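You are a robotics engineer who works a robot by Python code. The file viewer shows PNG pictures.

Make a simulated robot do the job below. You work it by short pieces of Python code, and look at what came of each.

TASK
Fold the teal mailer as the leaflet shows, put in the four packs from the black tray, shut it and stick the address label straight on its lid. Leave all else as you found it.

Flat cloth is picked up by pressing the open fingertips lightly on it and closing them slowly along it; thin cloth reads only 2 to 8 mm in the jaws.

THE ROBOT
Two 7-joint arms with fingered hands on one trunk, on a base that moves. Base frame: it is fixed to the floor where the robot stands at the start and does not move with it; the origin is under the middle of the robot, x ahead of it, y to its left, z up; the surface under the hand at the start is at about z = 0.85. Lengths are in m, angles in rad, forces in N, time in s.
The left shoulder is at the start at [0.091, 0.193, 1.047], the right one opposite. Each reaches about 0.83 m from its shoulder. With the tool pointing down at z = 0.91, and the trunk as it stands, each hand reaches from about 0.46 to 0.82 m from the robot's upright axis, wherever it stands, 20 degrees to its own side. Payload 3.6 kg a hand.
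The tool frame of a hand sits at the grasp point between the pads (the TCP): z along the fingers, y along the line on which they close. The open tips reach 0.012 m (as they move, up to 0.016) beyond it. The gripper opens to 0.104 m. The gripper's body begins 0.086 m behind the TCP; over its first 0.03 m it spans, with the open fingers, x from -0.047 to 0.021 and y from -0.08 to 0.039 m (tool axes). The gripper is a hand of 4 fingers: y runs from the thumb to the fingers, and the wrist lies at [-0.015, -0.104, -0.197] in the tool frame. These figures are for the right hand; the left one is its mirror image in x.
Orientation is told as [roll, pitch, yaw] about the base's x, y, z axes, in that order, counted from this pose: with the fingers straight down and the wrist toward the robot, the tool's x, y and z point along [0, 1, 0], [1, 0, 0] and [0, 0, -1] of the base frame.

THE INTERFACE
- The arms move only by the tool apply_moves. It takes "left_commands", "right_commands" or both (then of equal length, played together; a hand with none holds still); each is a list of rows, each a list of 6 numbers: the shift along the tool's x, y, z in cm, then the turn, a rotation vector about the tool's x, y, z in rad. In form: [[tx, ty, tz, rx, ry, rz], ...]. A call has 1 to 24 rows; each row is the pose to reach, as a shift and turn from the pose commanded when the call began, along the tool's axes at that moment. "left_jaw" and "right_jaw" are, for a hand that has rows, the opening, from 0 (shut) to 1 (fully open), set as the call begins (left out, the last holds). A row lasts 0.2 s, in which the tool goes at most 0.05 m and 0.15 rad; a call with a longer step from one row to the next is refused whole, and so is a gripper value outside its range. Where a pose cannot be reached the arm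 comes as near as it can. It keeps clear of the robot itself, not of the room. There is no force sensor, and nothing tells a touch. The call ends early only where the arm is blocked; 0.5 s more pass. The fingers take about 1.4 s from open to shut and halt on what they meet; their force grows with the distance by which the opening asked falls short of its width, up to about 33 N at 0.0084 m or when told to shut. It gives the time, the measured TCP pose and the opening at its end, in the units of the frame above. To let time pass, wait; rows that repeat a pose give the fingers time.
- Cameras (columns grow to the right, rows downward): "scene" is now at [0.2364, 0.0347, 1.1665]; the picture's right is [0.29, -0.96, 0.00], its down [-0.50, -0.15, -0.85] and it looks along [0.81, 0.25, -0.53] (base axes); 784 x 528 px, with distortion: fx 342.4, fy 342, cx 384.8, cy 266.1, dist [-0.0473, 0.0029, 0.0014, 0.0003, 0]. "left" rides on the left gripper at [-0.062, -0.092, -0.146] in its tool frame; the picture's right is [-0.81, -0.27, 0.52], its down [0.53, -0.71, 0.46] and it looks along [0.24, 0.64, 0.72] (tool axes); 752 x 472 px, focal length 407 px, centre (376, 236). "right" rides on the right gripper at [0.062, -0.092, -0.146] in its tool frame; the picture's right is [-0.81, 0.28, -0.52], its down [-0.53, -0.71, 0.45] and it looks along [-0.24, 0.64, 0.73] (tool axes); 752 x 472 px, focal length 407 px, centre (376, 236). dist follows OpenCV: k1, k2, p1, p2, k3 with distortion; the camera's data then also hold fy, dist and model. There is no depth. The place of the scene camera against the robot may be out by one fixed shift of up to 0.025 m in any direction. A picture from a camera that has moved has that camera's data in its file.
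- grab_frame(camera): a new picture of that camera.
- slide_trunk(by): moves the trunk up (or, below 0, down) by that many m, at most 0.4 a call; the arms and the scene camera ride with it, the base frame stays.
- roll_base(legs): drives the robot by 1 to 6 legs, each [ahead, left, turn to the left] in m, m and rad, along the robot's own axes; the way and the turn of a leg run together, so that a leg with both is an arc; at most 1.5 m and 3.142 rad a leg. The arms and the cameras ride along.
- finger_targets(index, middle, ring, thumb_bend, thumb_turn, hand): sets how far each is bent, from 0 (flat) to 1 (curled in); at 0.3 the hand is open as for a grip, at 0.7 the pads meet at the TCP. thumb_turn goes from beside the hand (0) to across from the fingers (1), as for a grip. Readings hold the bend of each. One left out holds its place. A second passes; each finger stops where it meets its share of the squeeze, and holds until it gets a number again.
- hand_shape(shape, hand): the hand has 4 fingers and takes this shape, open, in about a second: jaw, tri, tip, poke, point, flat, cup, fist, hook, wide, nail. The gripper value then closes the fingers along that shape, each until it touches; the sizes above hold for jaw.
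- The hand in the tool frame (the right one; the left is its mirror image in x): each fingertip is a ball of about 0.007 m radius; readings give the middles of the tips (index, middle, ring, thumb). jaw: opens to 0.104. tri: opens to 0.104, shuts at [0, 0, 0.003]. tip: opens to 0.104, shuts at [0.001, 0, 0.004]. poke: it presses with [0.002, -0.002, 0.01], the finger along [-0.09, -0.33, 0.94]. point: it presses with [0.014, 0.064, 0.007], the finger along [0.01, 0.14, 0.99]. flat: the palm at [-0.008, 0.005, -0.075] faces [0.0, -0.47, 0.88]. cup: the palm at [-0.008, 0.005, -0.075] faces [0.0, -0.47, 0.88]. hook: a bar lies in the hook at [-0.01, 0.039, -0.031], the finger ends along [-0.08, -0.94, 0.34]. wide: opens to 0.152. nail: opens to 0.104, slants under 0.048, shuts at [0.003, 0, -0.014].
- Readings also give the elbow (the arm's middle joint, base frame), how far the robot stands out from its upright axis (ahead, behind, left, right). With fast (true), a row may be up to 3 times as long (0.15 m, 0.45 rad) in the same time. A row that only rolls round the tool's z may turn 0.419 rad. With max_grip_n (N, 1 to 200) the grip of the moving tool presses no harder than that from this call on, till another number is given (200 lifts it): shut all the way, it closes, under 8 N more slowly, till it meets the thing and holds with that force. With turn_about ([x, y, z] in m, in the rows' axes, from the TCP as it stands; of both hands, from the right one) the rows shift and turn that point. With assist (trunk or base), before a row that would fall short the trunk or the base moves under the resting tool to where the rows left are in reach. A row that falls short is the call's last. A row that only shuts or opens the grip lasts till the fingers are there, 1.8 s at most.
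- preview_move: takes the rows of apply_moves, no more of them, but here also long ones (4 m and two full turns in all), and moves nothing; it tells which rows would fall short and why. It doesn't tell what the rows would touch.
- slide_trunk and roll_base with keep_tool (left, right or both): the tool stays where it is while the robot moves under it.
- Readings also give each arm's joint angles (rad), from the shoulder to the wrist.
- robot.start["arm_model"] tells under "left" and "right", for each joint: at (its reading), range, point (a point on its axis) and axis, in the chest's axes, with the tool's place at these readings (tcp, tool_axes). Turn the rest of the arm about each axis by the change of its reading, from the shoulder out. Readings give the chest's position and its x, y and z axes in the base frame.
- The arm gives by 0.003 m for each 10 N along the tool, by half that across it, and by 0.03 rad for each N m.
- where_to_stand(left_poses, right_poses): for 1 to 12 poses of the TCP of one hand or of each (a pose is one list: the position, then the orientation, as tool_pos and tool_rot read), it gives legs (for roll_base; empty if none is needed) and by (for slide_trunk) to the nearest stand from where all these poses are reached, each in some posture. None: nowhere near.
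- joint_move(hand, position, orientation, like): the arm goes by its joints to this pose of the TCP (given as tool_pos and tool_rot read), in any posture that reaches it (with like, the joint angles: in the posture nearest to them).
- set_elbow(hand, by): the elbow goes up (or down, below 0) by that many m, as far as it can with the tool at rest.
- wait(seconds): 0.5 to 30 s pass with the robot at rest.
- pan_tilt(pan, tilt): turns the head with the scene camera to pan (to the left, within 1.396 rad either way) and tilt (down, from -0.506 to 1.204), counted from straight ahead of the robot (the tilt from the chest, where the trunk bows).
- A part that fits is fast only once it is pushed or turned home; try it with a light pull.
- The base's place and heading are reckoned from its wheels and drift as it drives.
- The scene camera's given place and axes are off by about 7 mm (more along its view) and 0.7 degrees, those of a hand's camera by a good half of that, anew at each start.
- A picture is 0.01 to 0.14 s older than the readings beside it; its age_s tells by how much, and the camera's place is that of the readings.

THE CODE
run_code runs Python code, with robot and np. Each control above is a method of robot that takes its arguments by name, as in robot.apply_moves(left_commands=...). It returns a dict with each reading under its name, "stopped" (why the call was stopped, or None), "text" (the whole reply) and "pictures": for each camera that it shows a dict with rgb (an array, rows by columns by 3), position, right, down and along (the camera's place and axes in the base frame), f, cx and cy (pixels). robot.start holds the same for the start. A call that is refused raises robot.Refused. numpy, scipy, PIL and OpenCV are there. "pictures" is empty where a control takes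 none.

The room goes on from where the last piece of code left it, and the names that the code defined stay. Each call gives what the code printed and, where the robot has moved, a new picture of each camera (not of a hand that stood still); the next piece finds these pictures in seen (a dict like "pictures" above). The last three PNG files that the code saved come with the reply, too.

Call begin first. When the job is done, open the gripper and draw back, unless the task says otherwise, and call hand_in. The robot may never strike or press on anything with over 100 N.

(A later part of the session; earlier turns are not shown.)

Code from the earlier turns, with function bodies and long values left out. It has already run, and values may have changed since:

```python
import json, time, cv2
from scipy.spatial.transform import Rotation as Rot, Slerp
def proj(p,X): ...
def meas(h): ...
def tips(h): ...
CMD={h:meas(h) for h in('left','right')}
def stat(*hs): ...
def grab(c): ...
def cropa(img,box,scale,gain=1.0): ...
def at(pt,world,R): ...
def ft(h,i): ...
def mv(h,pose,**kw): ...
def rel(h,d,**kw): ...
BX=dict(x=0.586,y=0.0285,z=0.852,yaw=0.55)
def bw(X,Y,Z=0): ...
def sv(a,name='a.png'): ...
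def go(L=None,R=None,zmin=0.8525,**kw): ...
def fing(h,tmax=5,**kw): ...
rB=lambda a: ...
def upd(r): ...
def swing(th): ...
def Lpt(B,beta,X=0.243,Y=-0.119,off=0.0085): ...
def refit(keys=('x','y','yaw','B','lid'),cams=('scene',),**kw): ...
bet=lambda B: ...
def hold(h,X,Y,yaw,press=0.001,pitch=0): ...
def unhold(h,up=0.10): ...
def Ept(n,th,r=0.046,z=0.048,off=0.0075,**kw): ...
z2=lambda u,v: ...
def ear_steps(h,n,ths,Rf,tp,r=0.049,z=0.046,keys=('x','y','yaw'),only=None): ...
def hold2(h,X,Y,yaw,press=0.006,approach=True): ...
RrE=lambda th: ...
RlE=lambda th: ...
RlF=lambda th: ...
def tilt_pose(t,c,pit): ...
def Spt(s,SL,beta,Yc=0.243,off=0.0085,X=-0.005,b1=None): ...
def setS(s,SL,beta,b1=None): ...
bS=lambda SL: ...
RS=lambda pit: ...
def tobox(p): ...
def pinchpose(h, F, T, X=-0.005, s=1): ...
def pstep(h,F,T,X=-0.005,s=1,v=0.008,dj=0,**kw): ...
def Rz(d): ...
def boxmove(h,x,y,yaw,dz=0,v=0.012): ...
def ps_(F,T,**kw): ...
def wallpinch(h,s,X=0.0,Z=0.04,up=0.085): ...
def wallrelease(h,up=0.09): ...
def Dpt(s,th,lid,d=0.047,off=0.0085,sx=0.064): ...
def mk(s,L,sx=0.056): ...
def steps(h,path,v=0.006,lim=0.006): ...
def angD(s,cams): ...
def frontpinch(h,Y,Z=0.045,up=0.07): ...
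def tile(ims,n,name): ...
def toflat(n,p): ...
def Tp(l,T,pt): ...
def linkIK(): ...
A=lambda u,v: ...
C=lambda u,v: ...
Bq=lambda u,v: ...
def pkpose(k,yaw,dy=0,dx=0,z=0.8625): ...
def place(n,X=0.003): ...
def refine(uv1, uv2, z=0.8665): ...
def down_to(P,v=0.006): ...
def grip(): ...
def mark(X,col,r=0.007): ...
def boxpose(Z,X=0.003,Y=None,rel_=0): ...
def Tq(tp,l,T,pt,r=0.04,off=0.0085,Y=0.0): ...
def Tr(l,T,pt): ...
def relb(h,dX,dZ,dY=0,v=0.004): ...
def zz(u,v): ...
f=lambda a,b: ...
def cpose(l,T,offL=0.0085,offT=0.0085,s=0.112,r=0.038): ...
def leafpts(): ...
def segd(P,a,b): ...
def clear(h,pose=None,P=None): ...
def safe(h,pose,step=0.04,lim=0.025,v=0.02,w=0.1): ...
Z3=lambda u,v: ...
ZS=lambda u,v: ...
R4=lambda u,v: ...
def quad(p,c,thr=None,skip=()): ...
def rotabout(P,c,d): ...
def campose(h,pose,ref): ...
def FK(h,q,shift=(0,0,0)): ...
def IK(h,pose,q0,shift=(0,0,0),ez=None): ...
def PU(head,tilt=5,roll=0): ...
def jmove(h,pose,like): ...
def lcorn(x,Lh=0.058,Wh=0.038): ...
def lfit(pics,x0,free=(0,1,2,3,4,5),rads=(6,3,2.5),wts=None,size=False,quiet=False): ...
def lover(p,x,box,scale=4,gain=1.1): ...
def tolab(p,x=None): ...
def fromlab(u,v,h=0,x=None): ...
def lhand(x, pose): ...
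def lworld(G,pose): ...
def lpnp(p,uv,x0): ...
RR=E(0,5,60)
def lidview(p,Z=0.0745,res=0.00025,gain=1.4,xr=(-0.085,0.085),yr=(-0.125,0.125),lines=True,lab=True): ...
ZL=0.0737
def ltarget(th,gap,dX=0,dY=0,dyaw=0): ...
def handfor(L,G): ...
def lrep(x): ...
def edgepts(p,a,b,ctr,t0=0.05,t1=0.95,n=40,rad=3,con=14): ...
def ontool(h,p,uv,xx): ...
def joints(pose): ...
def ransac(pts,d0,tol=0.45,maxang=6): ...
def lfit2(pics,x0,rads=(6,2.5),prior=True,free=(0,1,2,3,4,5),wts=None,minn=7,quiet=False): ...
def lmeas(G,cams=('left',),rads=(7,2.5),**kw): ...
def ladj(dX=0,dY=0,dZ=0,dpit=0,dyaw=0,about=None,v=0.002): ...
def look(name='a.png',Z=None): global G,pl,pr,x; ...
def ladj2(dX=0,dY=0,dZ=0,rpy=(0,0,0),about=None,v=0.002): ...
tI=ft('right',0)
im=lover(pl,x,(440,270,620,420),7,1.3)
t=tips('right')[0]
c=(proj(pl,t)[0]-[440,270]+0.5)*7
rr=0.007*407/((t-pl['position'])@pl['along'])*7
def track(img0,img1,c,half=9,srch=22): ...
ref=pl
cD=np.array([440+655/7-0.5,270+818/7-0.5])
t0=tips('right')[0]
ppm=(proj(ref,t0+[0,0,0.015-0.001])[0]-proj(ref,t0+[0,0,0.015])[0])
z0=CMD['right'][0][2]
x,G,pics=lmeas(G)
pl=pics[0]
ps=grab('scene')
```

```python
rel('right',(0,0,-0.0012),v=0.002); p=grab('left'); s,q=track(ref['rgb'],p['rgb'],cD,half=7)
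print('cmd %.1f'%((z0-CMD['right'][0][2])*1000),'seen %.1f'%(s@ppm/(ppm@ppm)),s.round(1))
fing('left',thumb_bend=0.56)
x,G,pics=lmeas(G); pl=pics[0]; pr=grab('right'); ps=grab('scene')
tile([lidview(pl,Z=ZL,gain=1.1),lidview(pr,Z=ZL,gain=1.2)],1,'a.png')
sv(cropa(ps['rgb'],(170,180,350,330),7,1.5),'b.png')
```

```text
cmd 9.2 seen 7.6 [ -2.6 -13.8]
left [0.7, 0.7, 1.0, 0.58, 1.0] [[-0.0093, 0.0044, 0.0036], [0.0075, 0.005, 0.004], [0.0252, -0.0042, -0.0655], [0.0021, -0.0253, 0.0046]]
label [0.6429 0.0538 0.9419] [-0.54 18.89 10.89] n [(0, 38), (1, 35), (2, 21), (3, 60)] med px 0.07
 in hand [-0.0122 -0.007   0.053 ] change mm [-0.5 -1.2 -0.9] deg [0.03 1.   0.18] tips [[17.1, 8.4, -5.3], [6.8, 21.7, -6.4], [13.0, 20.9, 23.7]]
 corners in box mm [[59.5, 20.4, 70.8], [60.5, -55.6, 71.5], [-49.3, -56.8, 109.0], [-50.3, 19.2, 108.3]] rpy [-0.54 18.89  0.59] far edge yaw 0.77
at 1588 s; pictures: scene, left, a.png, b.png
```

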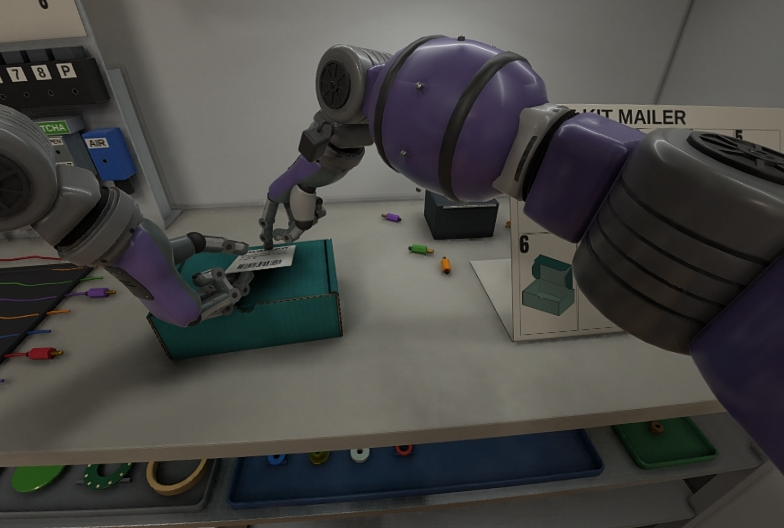

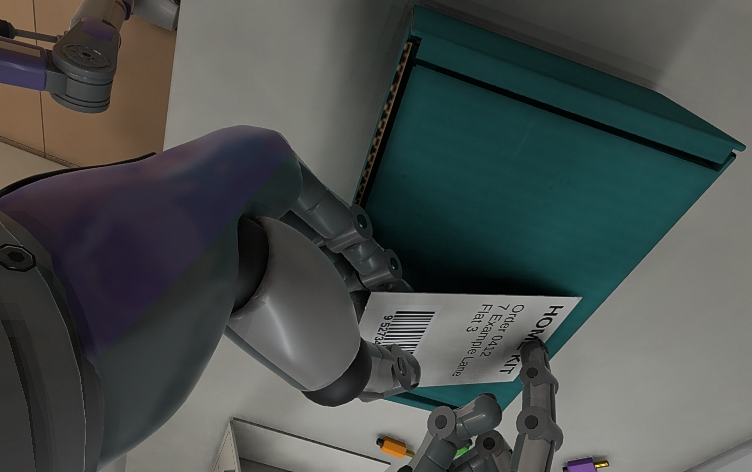

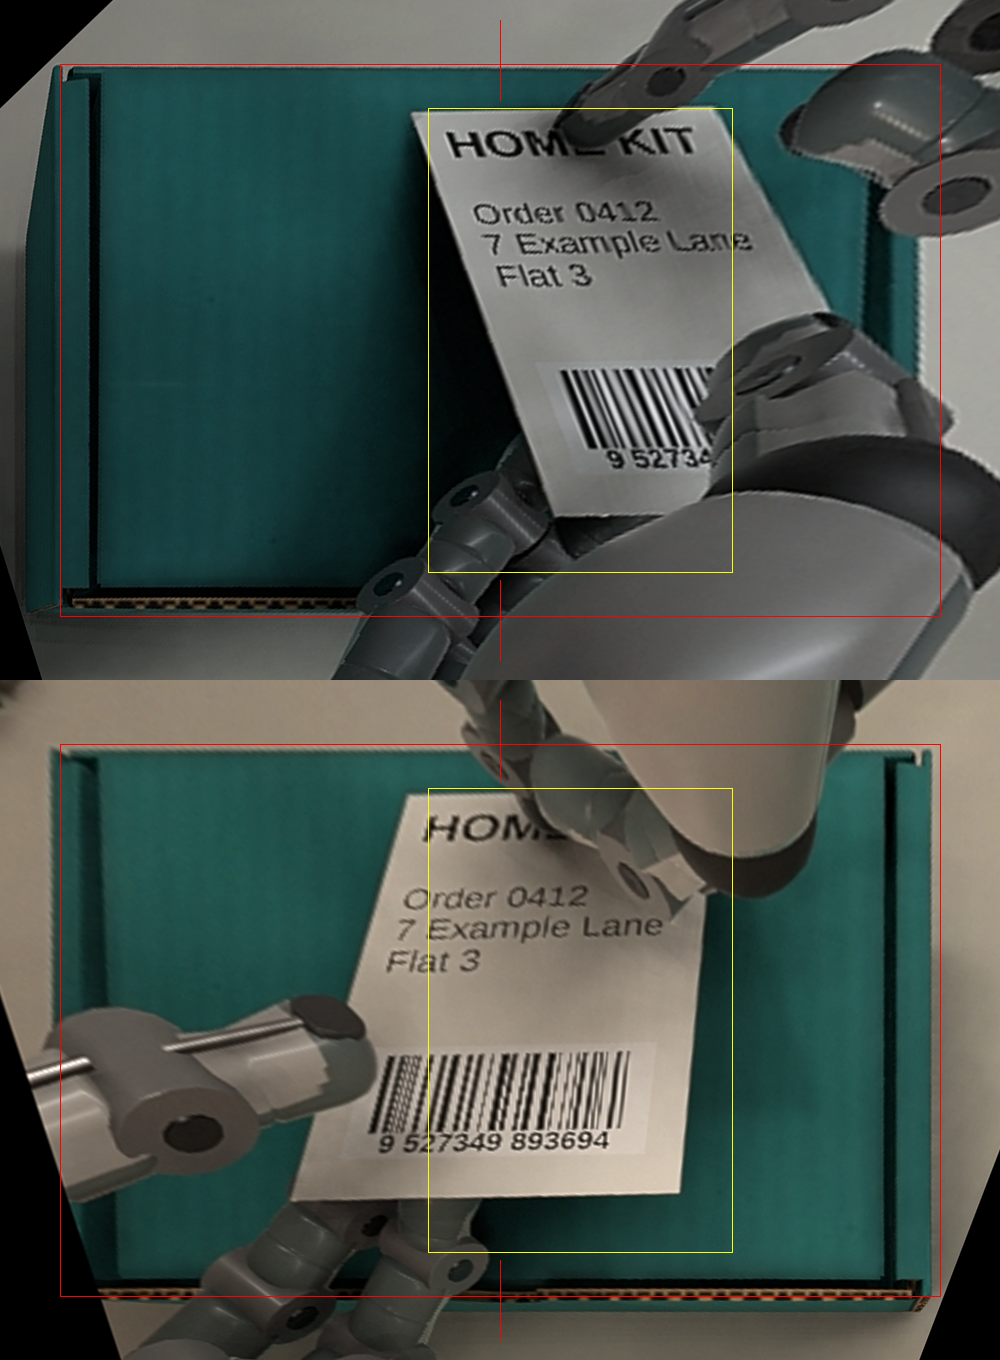

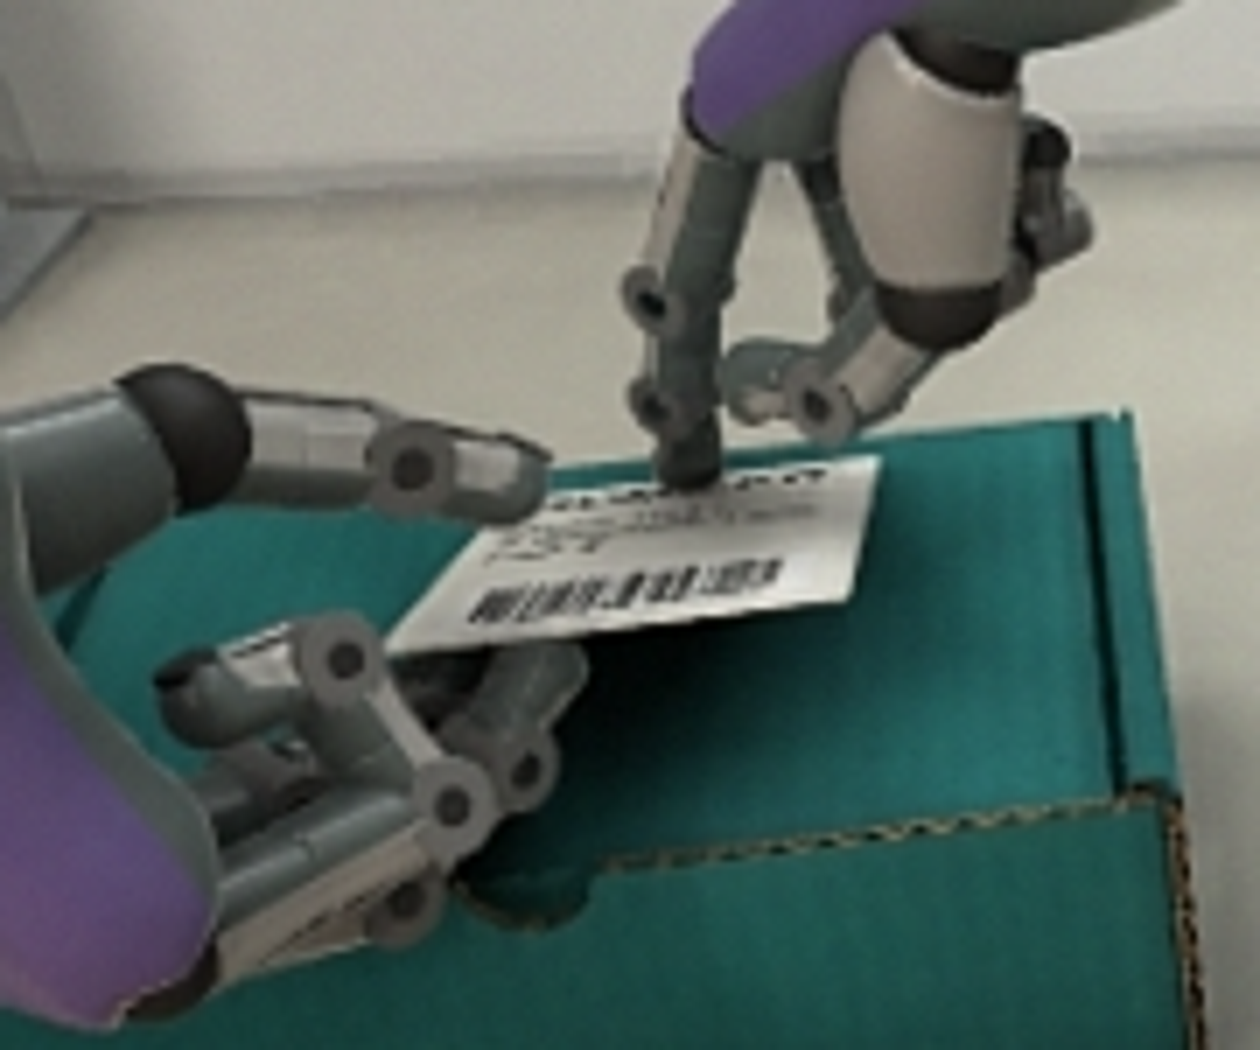

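```python
xw=lfit2([pr],x,prior=False,rads=(5,2.5)); lrep(xw)
def both(dl,dr,v=0.0015):
    Ry=Rz(BX['yaw']); go(L=(CMD['left'][0]+Ry@np.array(dl,float),CMD['left'][1]),R=(CMD['right'][0]+Ry@np.array(dr,float),CMD['right'][1]),v=v)
for k in range(2):
    both((-0.004,0.0004,-0.0005),(0,0,-0.0002))
    pr=grab('right'); xw=lfit2([pr],xw,prior=False,rads=(5,2.5),quiet=True); lrep(xw)
    print((tobox(tips('left')[[0,1]])*1000).round(1).tolist(),joints(meas('left'))[:2].tolist())
pl=grab('left')
tile([lidview(pl,Z=ZL,gain=1.1),lidview(pr,Z=ZL,gain=1.2)],1,'a.png')
```

```text
label [0.6379 0.0537 0.9456] [ 0.11 17.98 11.35] n [(0, 20), (1, 47), (3, 42)] med px 0.03
 corners in box mm [[54.7, 21.6, 75.8], [56.0, -54.4, 75.7], [-54.3, -56.4, 111.5], [-55.7, 19.6, 111.6]] rpy [ 0.11 17.98  1.05] far edge yaw 1.01
 corners in box mm [[56.4, 22.8, 73.8], [58.0, -53.2, 72.7], [-52.5, -56.1, 107.9], [-54.1, 19.9, 109.1]] rpy [ 0.92 17.7   1.51] far edge yaw 1.23
[[-39.1, 11.5, 98.5], [-49.0, -1.9, 100.8]] [[-44.7, 23.9, 94.2], [-64.4, 37.6, 88.8]]
 corners in box mm [[56.5, 22.7, 73.8], [58.2, -53.3, 72.5], [-52.8, -56.3, 106.1], [-54.5, 19.7, 107.4]] rpy [ 0.99 16.84  1.55] far edge yaw 1.26
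[[-45.1, 11.6, 97.4], [-55.1, -1.8, 99.7]] [[-50.6, 24.0, 93.1], [-70.4, 37.7, 87.6]]
at 1590 s; pictures: scene, right, left, a.png
```

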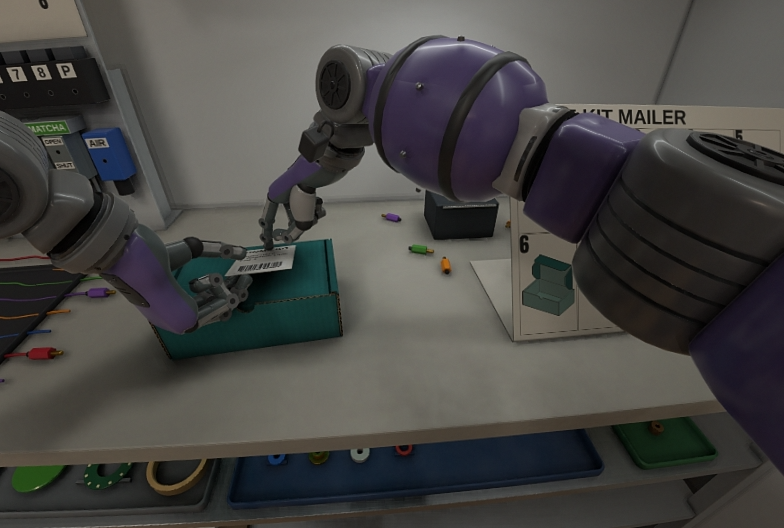

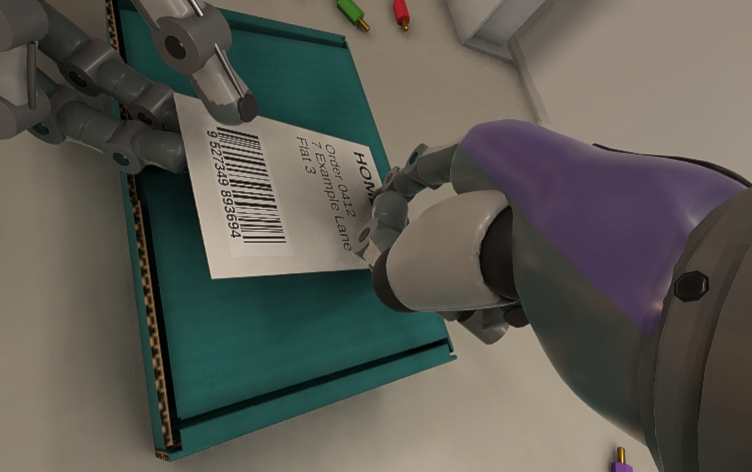

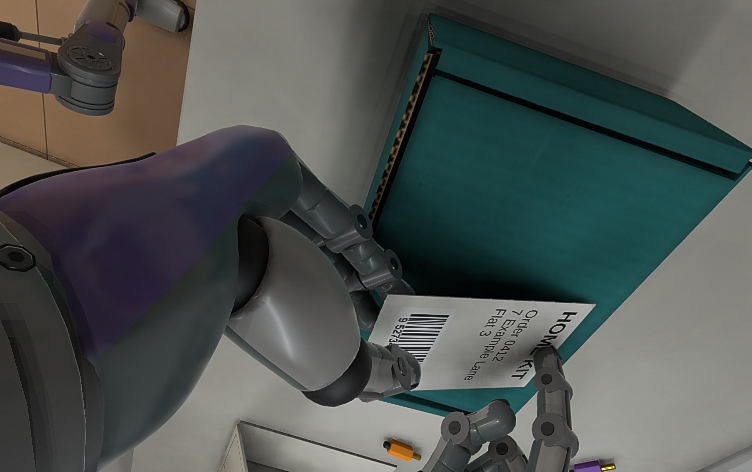

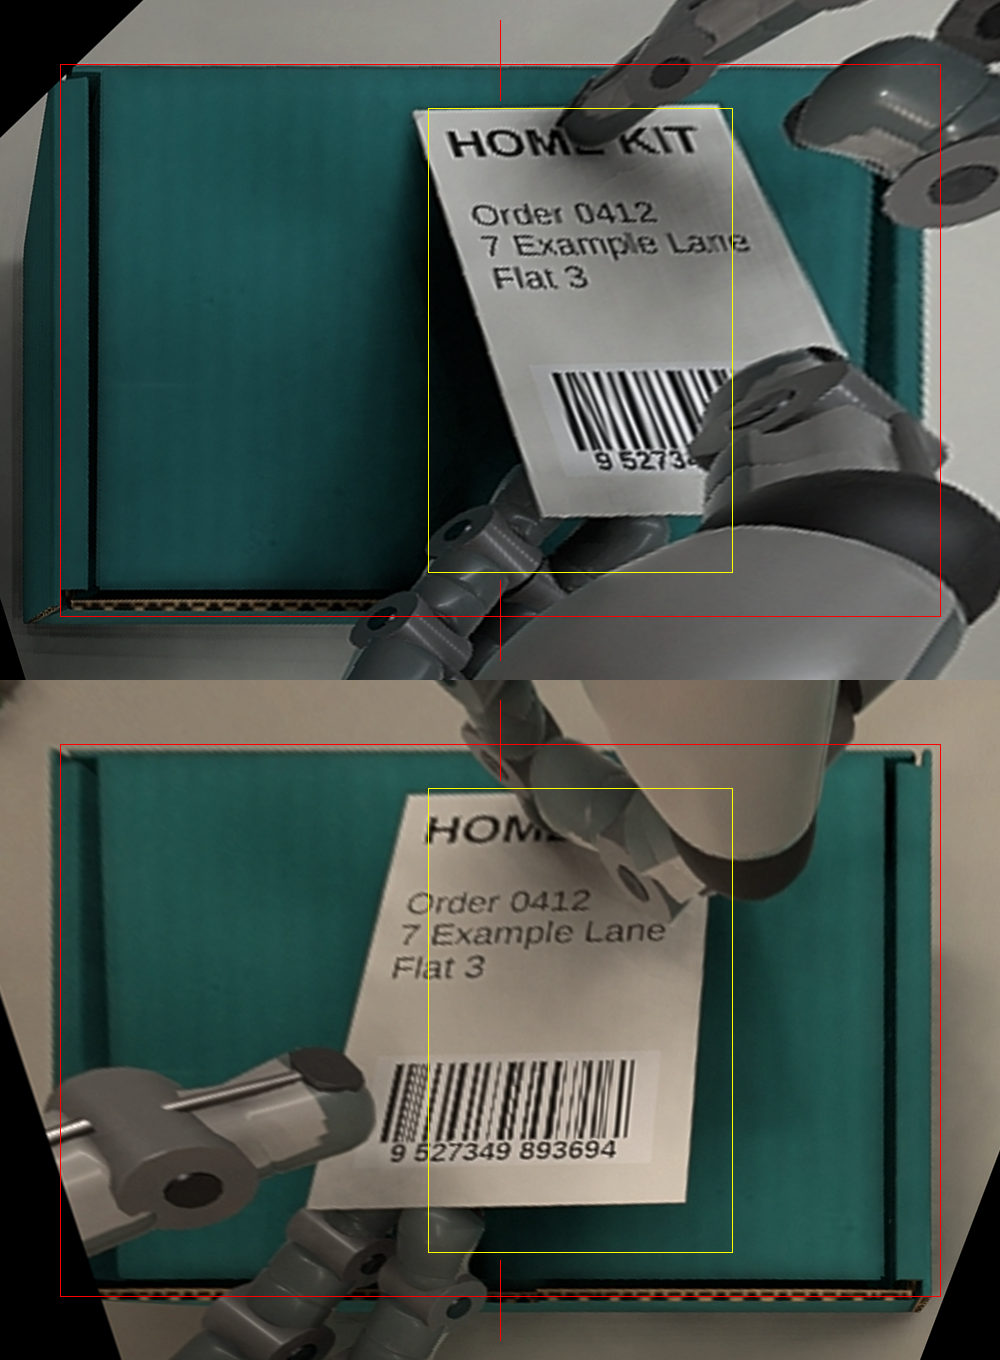

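```python
for dl in [(-0.003,0.0014,-0.002),(-0.003,0.0014,-0.002),(-0.003,0.0006,-0.002)]:
    both(dl,(0,0,-0.0003))
    pr=grab('right'); xw=lfit2([pr],xw,prior=False,rads=(7,2.5),quiet=True); lrep(xw)
    print((tobox(tips('left')[[0,1]])*1000).round(1).tolist(),joints(meas('left'))[:2].tolist(),((meas('left')[0]-CMD['left'][0])*1000).round(1))
pl=grab('left'); ps=grab('scene')
tile([lidview(pl,Z=ZL,gain=1.1),lidview(pr,Z=ZL,gain=1.2)],1,'a.png')
sv(cropa(ps['rgb'],(170,180,350,340),7,1.5),'b.png')
```

```text
corners in box mm [[57.4, 22.1, 74.6], [58.9, -53.8, 73.1], [-53.0, -56.6, 103.5], [-54.5, 19.3, 105.0]] rpy [ 1.2  15.21  1.44] far edge yaw 1.12
[[-46.4, 12.6, 95.4], [-56.4, -0.7, 97.7]] [[-51.9, 25.1, 91.1], [-71.7, 38.8, 85.6]] [1.4 0.5 0.4]
 corners in box mm [[57.4, 22.0, 74.5], [59.0, -54.0, 72.9], [-53.6, -56.8, 100.8], [-55.2, 19.1, 102.3]] rpy [ 1.21 13.89  1.47] far edge yaw 1.18
[[-49.1, 14.6, 92.8], [-59.1, 1.3, 95.1]] [[-54.6, 27.0, 88.5], [-74.4, 40.7, 83.0]] [ 1.6  1.2 -0.2]
 corners in box mm [[57.4, 21.8, 74.5], [59.1, -54.1, 72.8], [-54.2, -57.2, 97.5], [-55.9, 18.8, 99.2]] rpy [ 1.27 12.29  1.54] far edge yaw 1.27
[[-53.7, 15.5, 91.6], [-63.6, 2.2, 93.9]] [[-59.3, 27.9, 87.4], [-79.1, 41.6, 81.9]] [-0.   1.2  0.6]
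at 1593 s; pictures: scene, right, left, a.png, b.png
```

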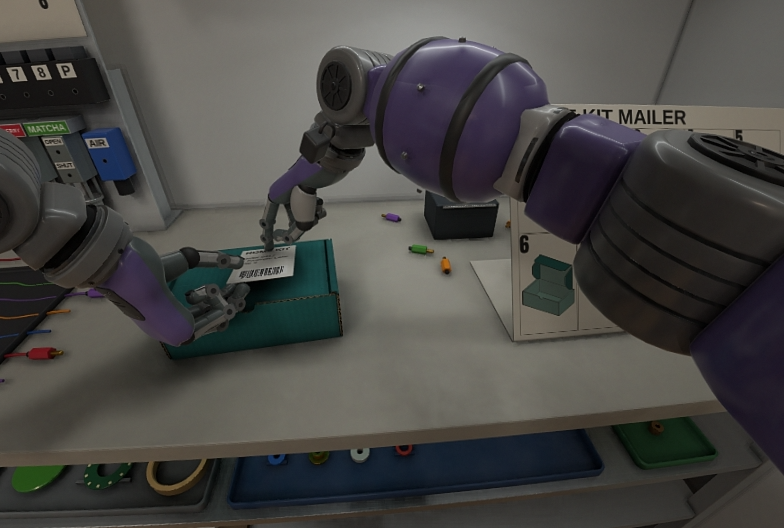

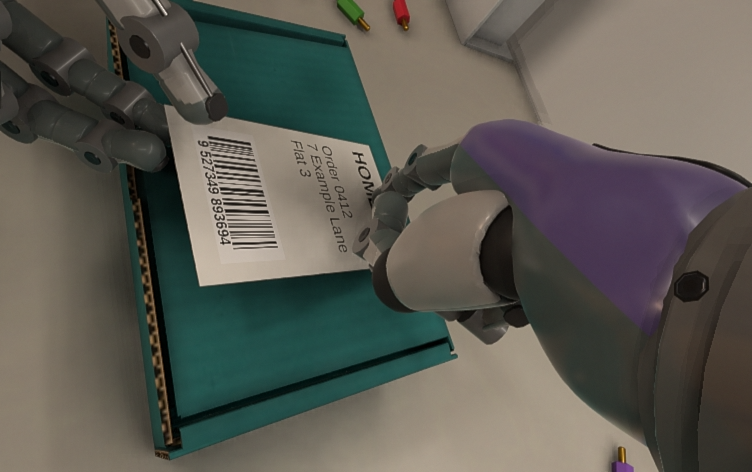

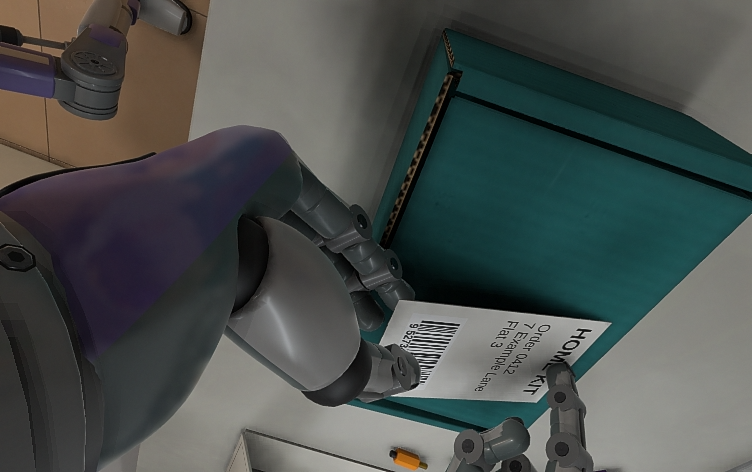

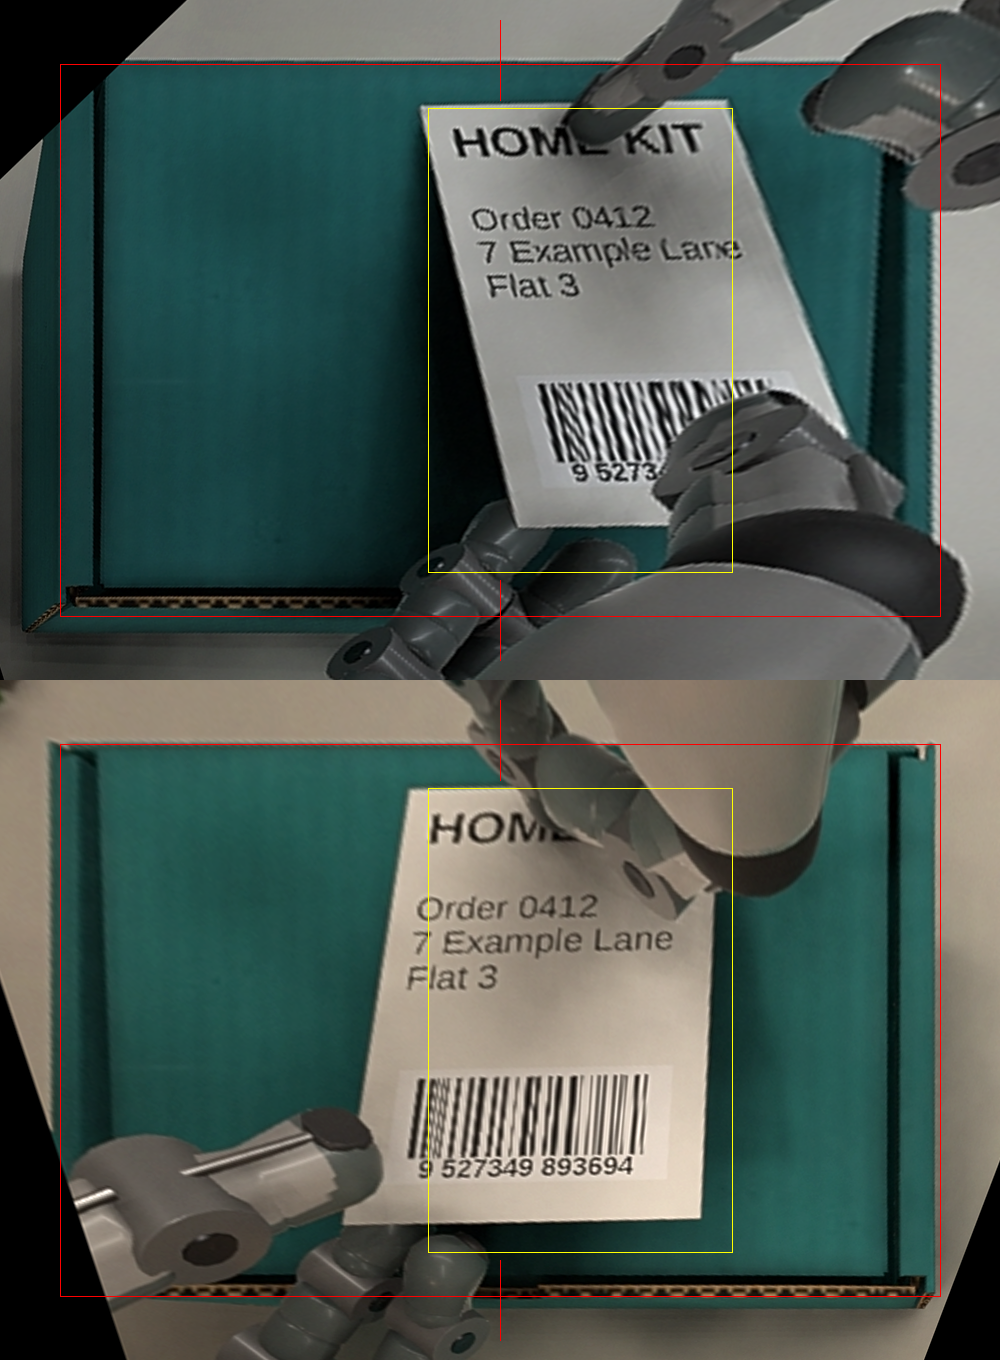

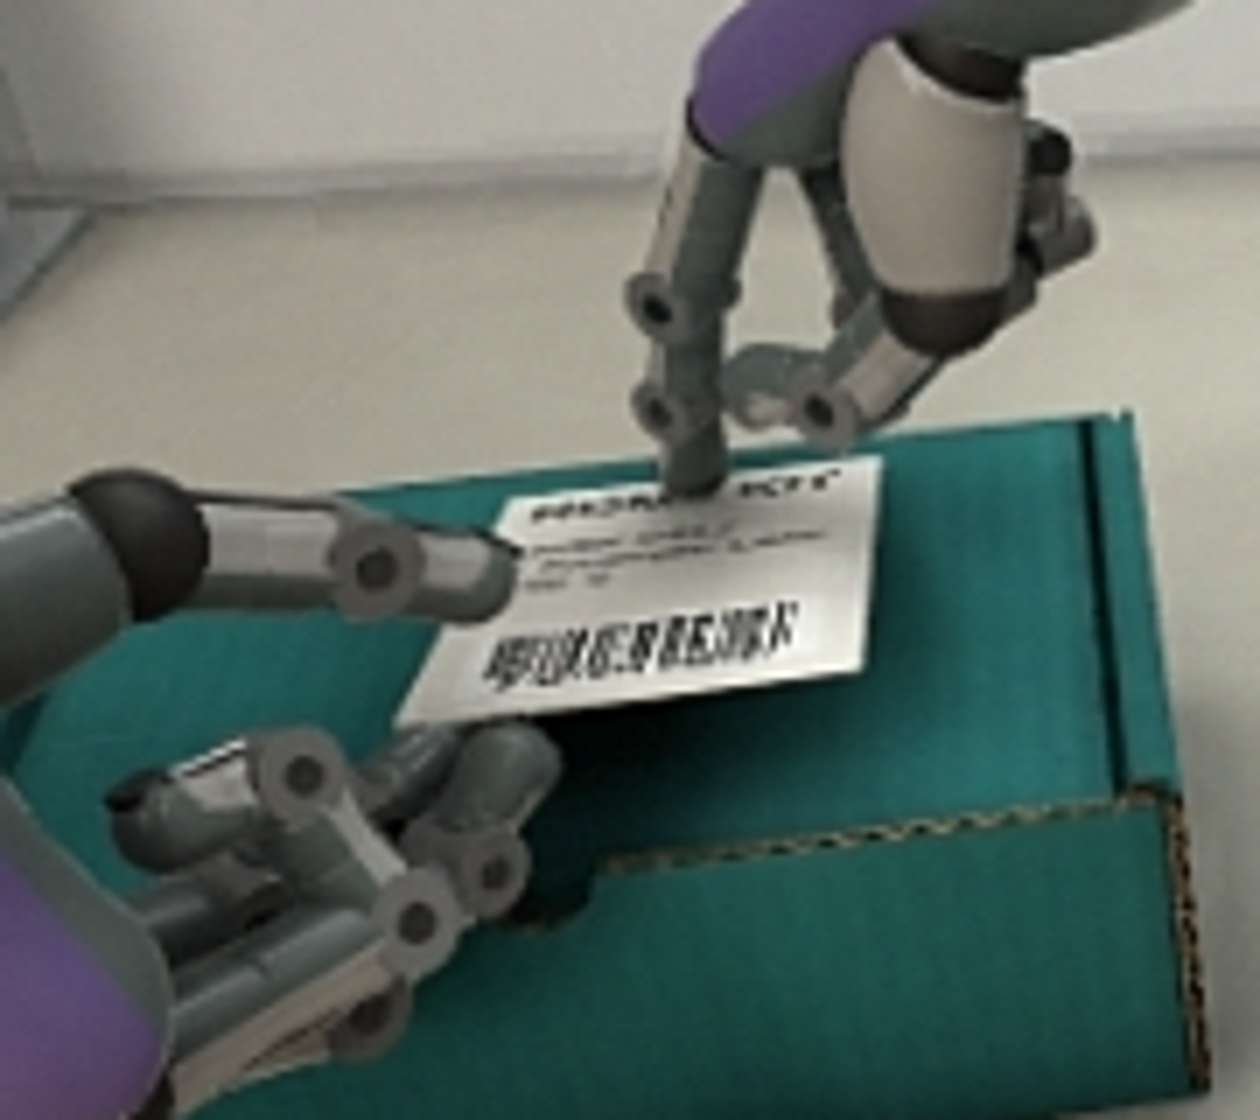

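```python
for dl,dr in [((-0.002,0,-0.002),-0.0003),((-0.003,0,-0.0015),-0.0003),((-0.003,0,0),-0.0003),((-0.004,0,0),-0.0003),((-0.006,0,0.001),-0.0003)]:
    both(dl,(0,0,dr))
    pr=grab('right')
    print((tobox(tips('left')[[0,1]])*1000).round(1).tolist(),((meas('left')[0]-CMD['left'][0])*1000).round(1))
pl=grab('left'); ps=grab('scene')
tile([lidview(pl,Z=ZL,gain=1.1),lidview(pr,Z=ZL,gain=1.2)],1,'a.png')
sv(cropa(ps['rgb'],(170,180,350,340),7,1.5),'b.png')
```

```text
[[-56.1, 14.3, 90.2], [-66.1, 0.9, 92.5]] [-0.2 -0.1  1.2]
[[-57.1, 16.3, 87.5], [-67.0, 3.0, 89.8]] [1.4 2.3 0. ]
[[-61.3, 15.6, 88.2], [-71.3, 2.2, 90.5]] [0.4 1.3 0.7]
[[-64.4, 15.2, 87.3], [-74.3, 1.8, 89.6]] [ 1.3  1.1 -0.2]
[[-71.8, 14.3, 89.0], [-81.7, 1.0, 91.3]] [ 0.1 -0.   0.5]
at 1599 s; pictures: scene, left, a.png, b.png
```

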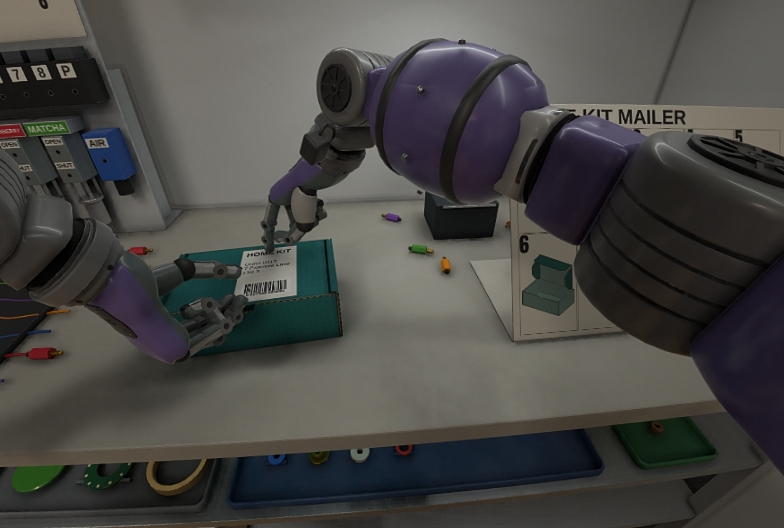

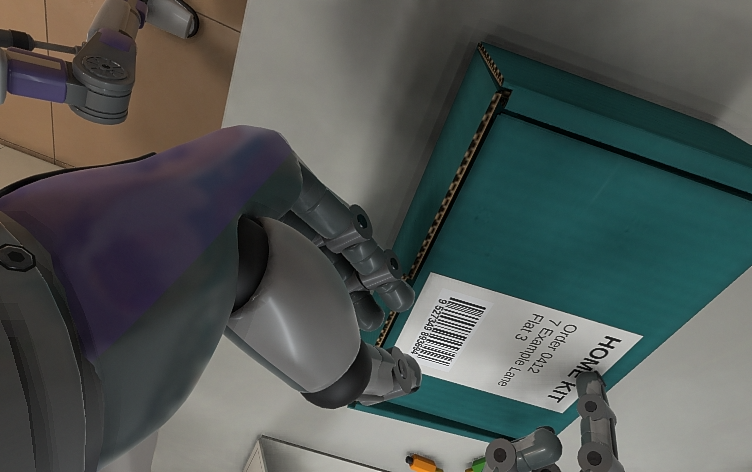

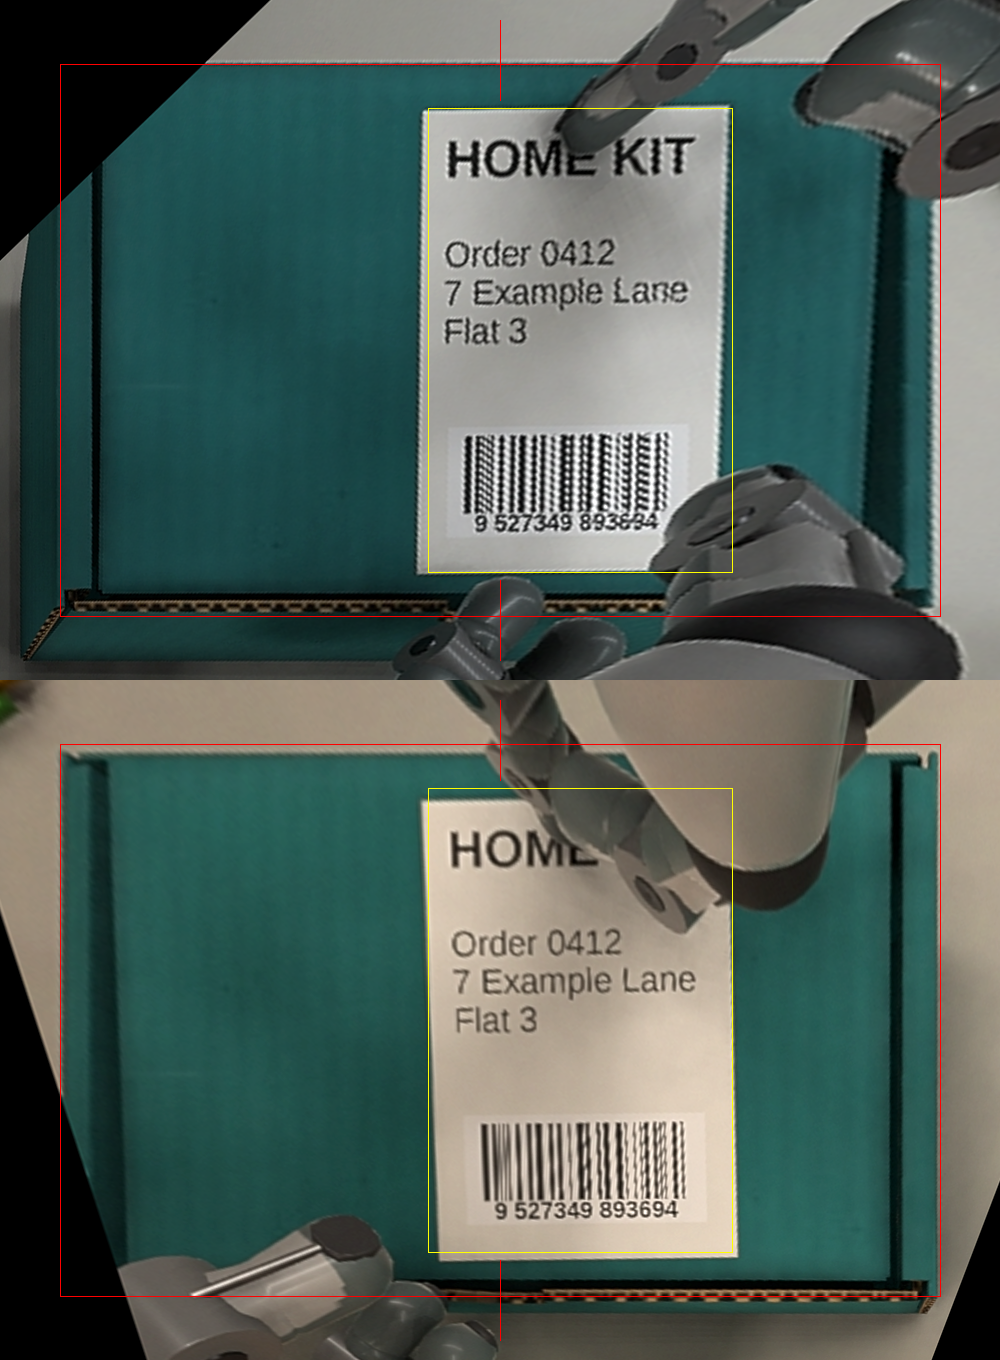

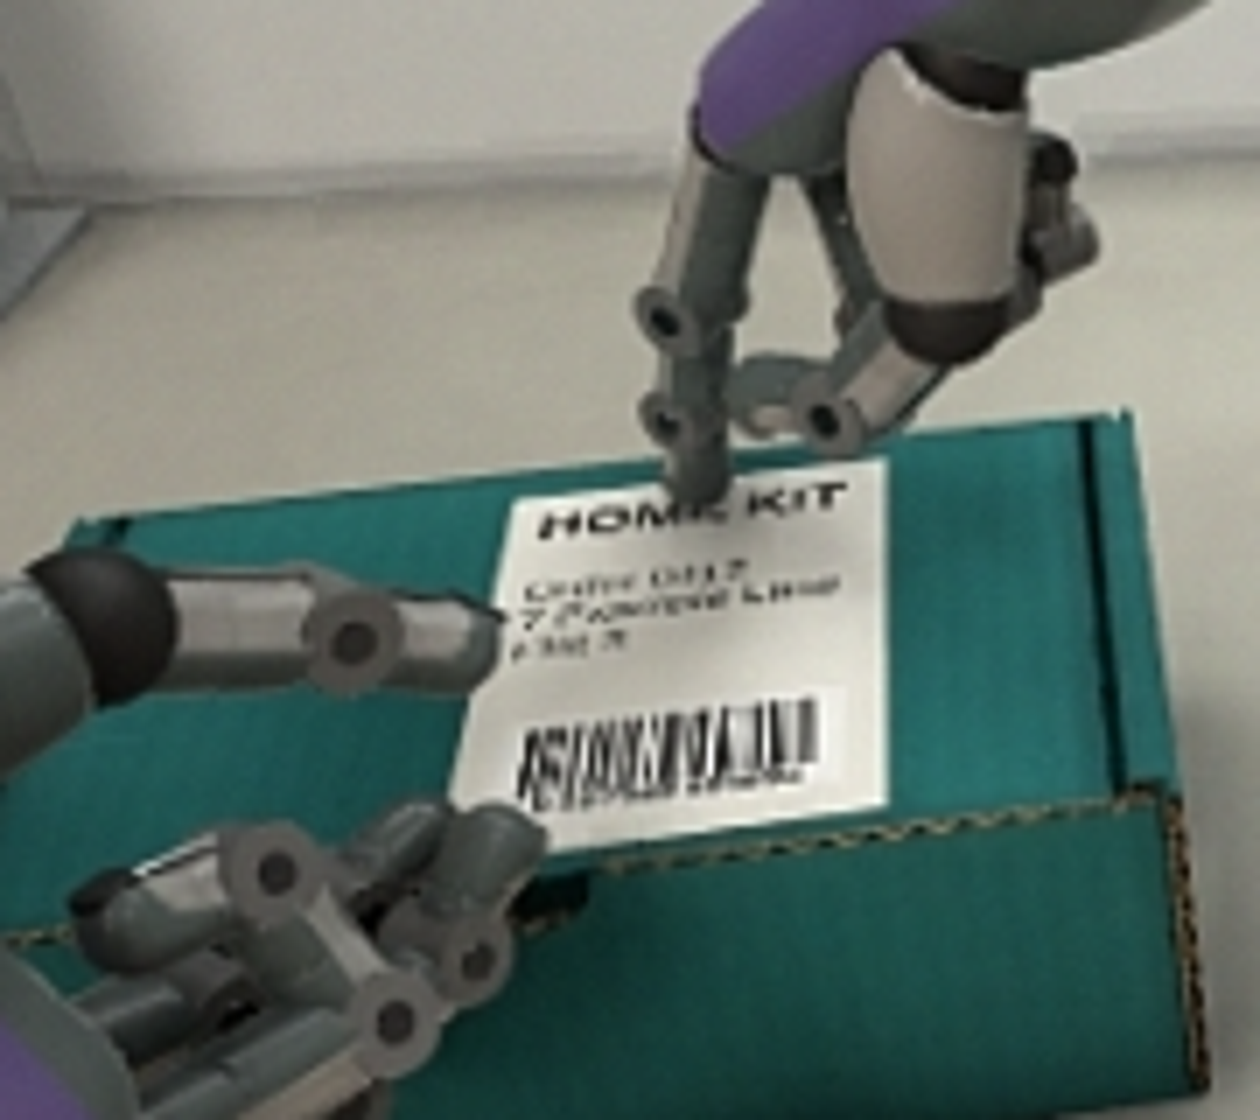

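```python
def press(depths,hold=1.0):
    ref=grab('left'); t0=tips('right')[0]; P,R=meas('right'); dip=t0+R@[0.008,0.0,-0.016]
    cD=proj(ref,dip)[0]; ppm=(proj(ref,dip-[0,0,0.001])[0]-cD)
    cB=proj(ref,bw(-0.04,-0.005,0.072))[0]; ppb=proj(ref,bw(-0.04,-0.005,0.071))[0]-cB
    z0=CMD['right'][0][2]
    for d in depths:
        rel('right',(0,0,-d),v=0.002); p=grab('left')
        try: s,q=track(ref['rgb'],p['rgb'],cD,half=8,srch=min(22,int(470-cD[1]-9)))
        except Exception as e: s,q=np.zeros(2),0
        sb,qb=track(ref['rgb'],p['rgb'],cB,half=14,srch=12)
        print('cmd %.1f'%((z0-CMD['right'][0][2])*1000),'finger %.1f'%(s@ppm/(ppm@ppm)),round(q,2),'lid front sank %.1f'%(sb@ppb/(ppb@ppb)),sb.round(1),'lag',((meas('right')[0]-CMD['right'][0])*1000).round(1),ft('right',0))
    upd(robot.wait(seconds=hold))
plA=grab('left')
press([0.002,0.002,0.002,0.002])
pl=grab('left')
sv(cropa(pl['rgb'],(380,200,700,472),5,1.3),'a.png')
```

```text
cmd 2.0 finger 0.5 0.89 lid front sank 0.0 [-0.8  0. ] lag [ 0.5 -0.6  1.6] [ 0.0136  0.0643 -0.0006]
cmd 4.0 finger -0.1 0.93 lid front sank -0.1 [-0.5  0.1] lag [ 0.8 -0.5  3.3] [ 0.0138  0.0636 -0.0011]
cmd 6.0 finger 0.7 0.94 lid front sank -0.0 [-0.2  0.1] lag [ 0.2 -0.5  4.5] [ 0.0145  0.0629 -0.0003]
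cmd 8.0 finger 0.5 0.94 lid front sank -0.0 [ 1.1 -0. ] lag [ 0.4 -0.1  6.2] [0.0138 0.0636 0.0012]
at 1602 s; pictures: scene, a.png
```

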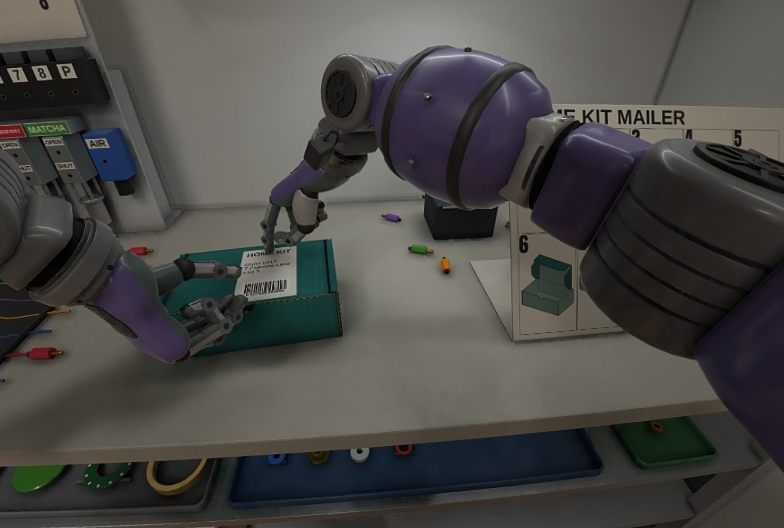

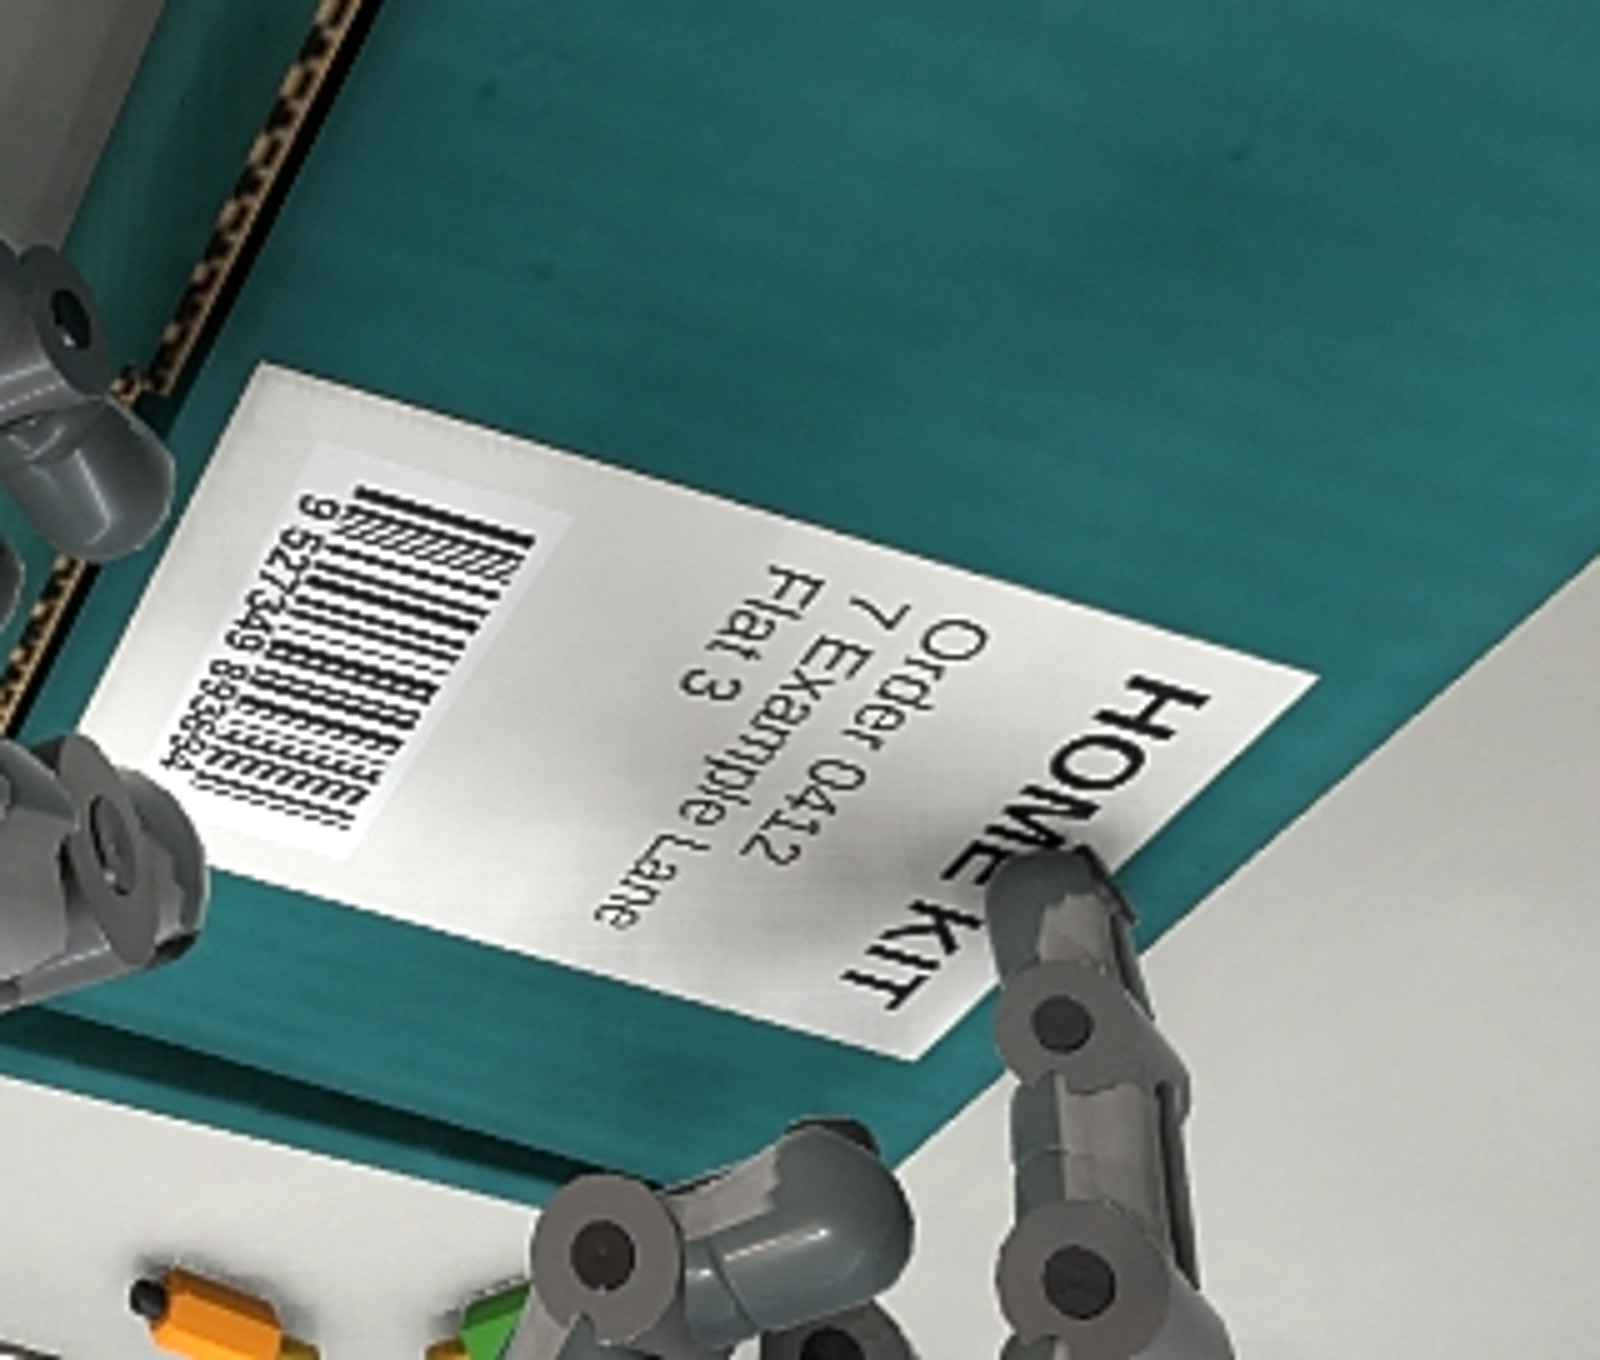

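```python
rel('right',(0,0,0.008),v=0.003); rel('right',(0,0,0.012),v=0.004)
mv('left',(CMD['left'][0]+Rz(BX['yaw'])@[-0.02,0.025,0.02],CMD['left'][1]),v=0.008)
tI=np.array([0.0143,0.0635,0.0])
mv('right',at(tI,bw(0.0,-0.018,0.09),RR),v=0.008)
mv('right',at(tI,bw(0.0,-0.018,0.0815),RR),v=0.003)
press([0.002,0.002,0.002,0.002,0.002])
pl=grab('left'); ps=grab('scene')
sv(cropa(ps['rgb'],(130,180,370,380),6,1.5),'a.png')
```

```text
cmd 2.0 finger 1.2 0.93 lid front sank -0.0 [-0.2  0. ] lag [-0.9 -0.3 -0. ] [ 0.014   0.0636 -0.0001]
cmd 4.0 finger 2.3 0.91 lid front sank -0.0 [-0.  0.] lag [ 0.1 -0.1 -0.5] [ 0.014   0.0636 -0.0001]
cmd 6.0 finger 2.8 0.93 lid front sank -0.1 [0.8 0. ] lag [-0.  -0.1  1. ] [ 0.014   0.0636 -0.0001]
cmd 8.0 finger 2.6 0.86 lid front sank -0.1 [ 2.2 -0. ] lag [-0.4 -1.4  2.3] [ 0.014   0.0636 -0.0001]
cmd 10.0 finger 2.7 0.9 lid front sank -0.2 [2.6 0. ] lag [-0.2 -1.2  3.9] [ 0.014   0.0636 -0.0001]
at 1612 s; pictures: scene, right, left, a.png
```

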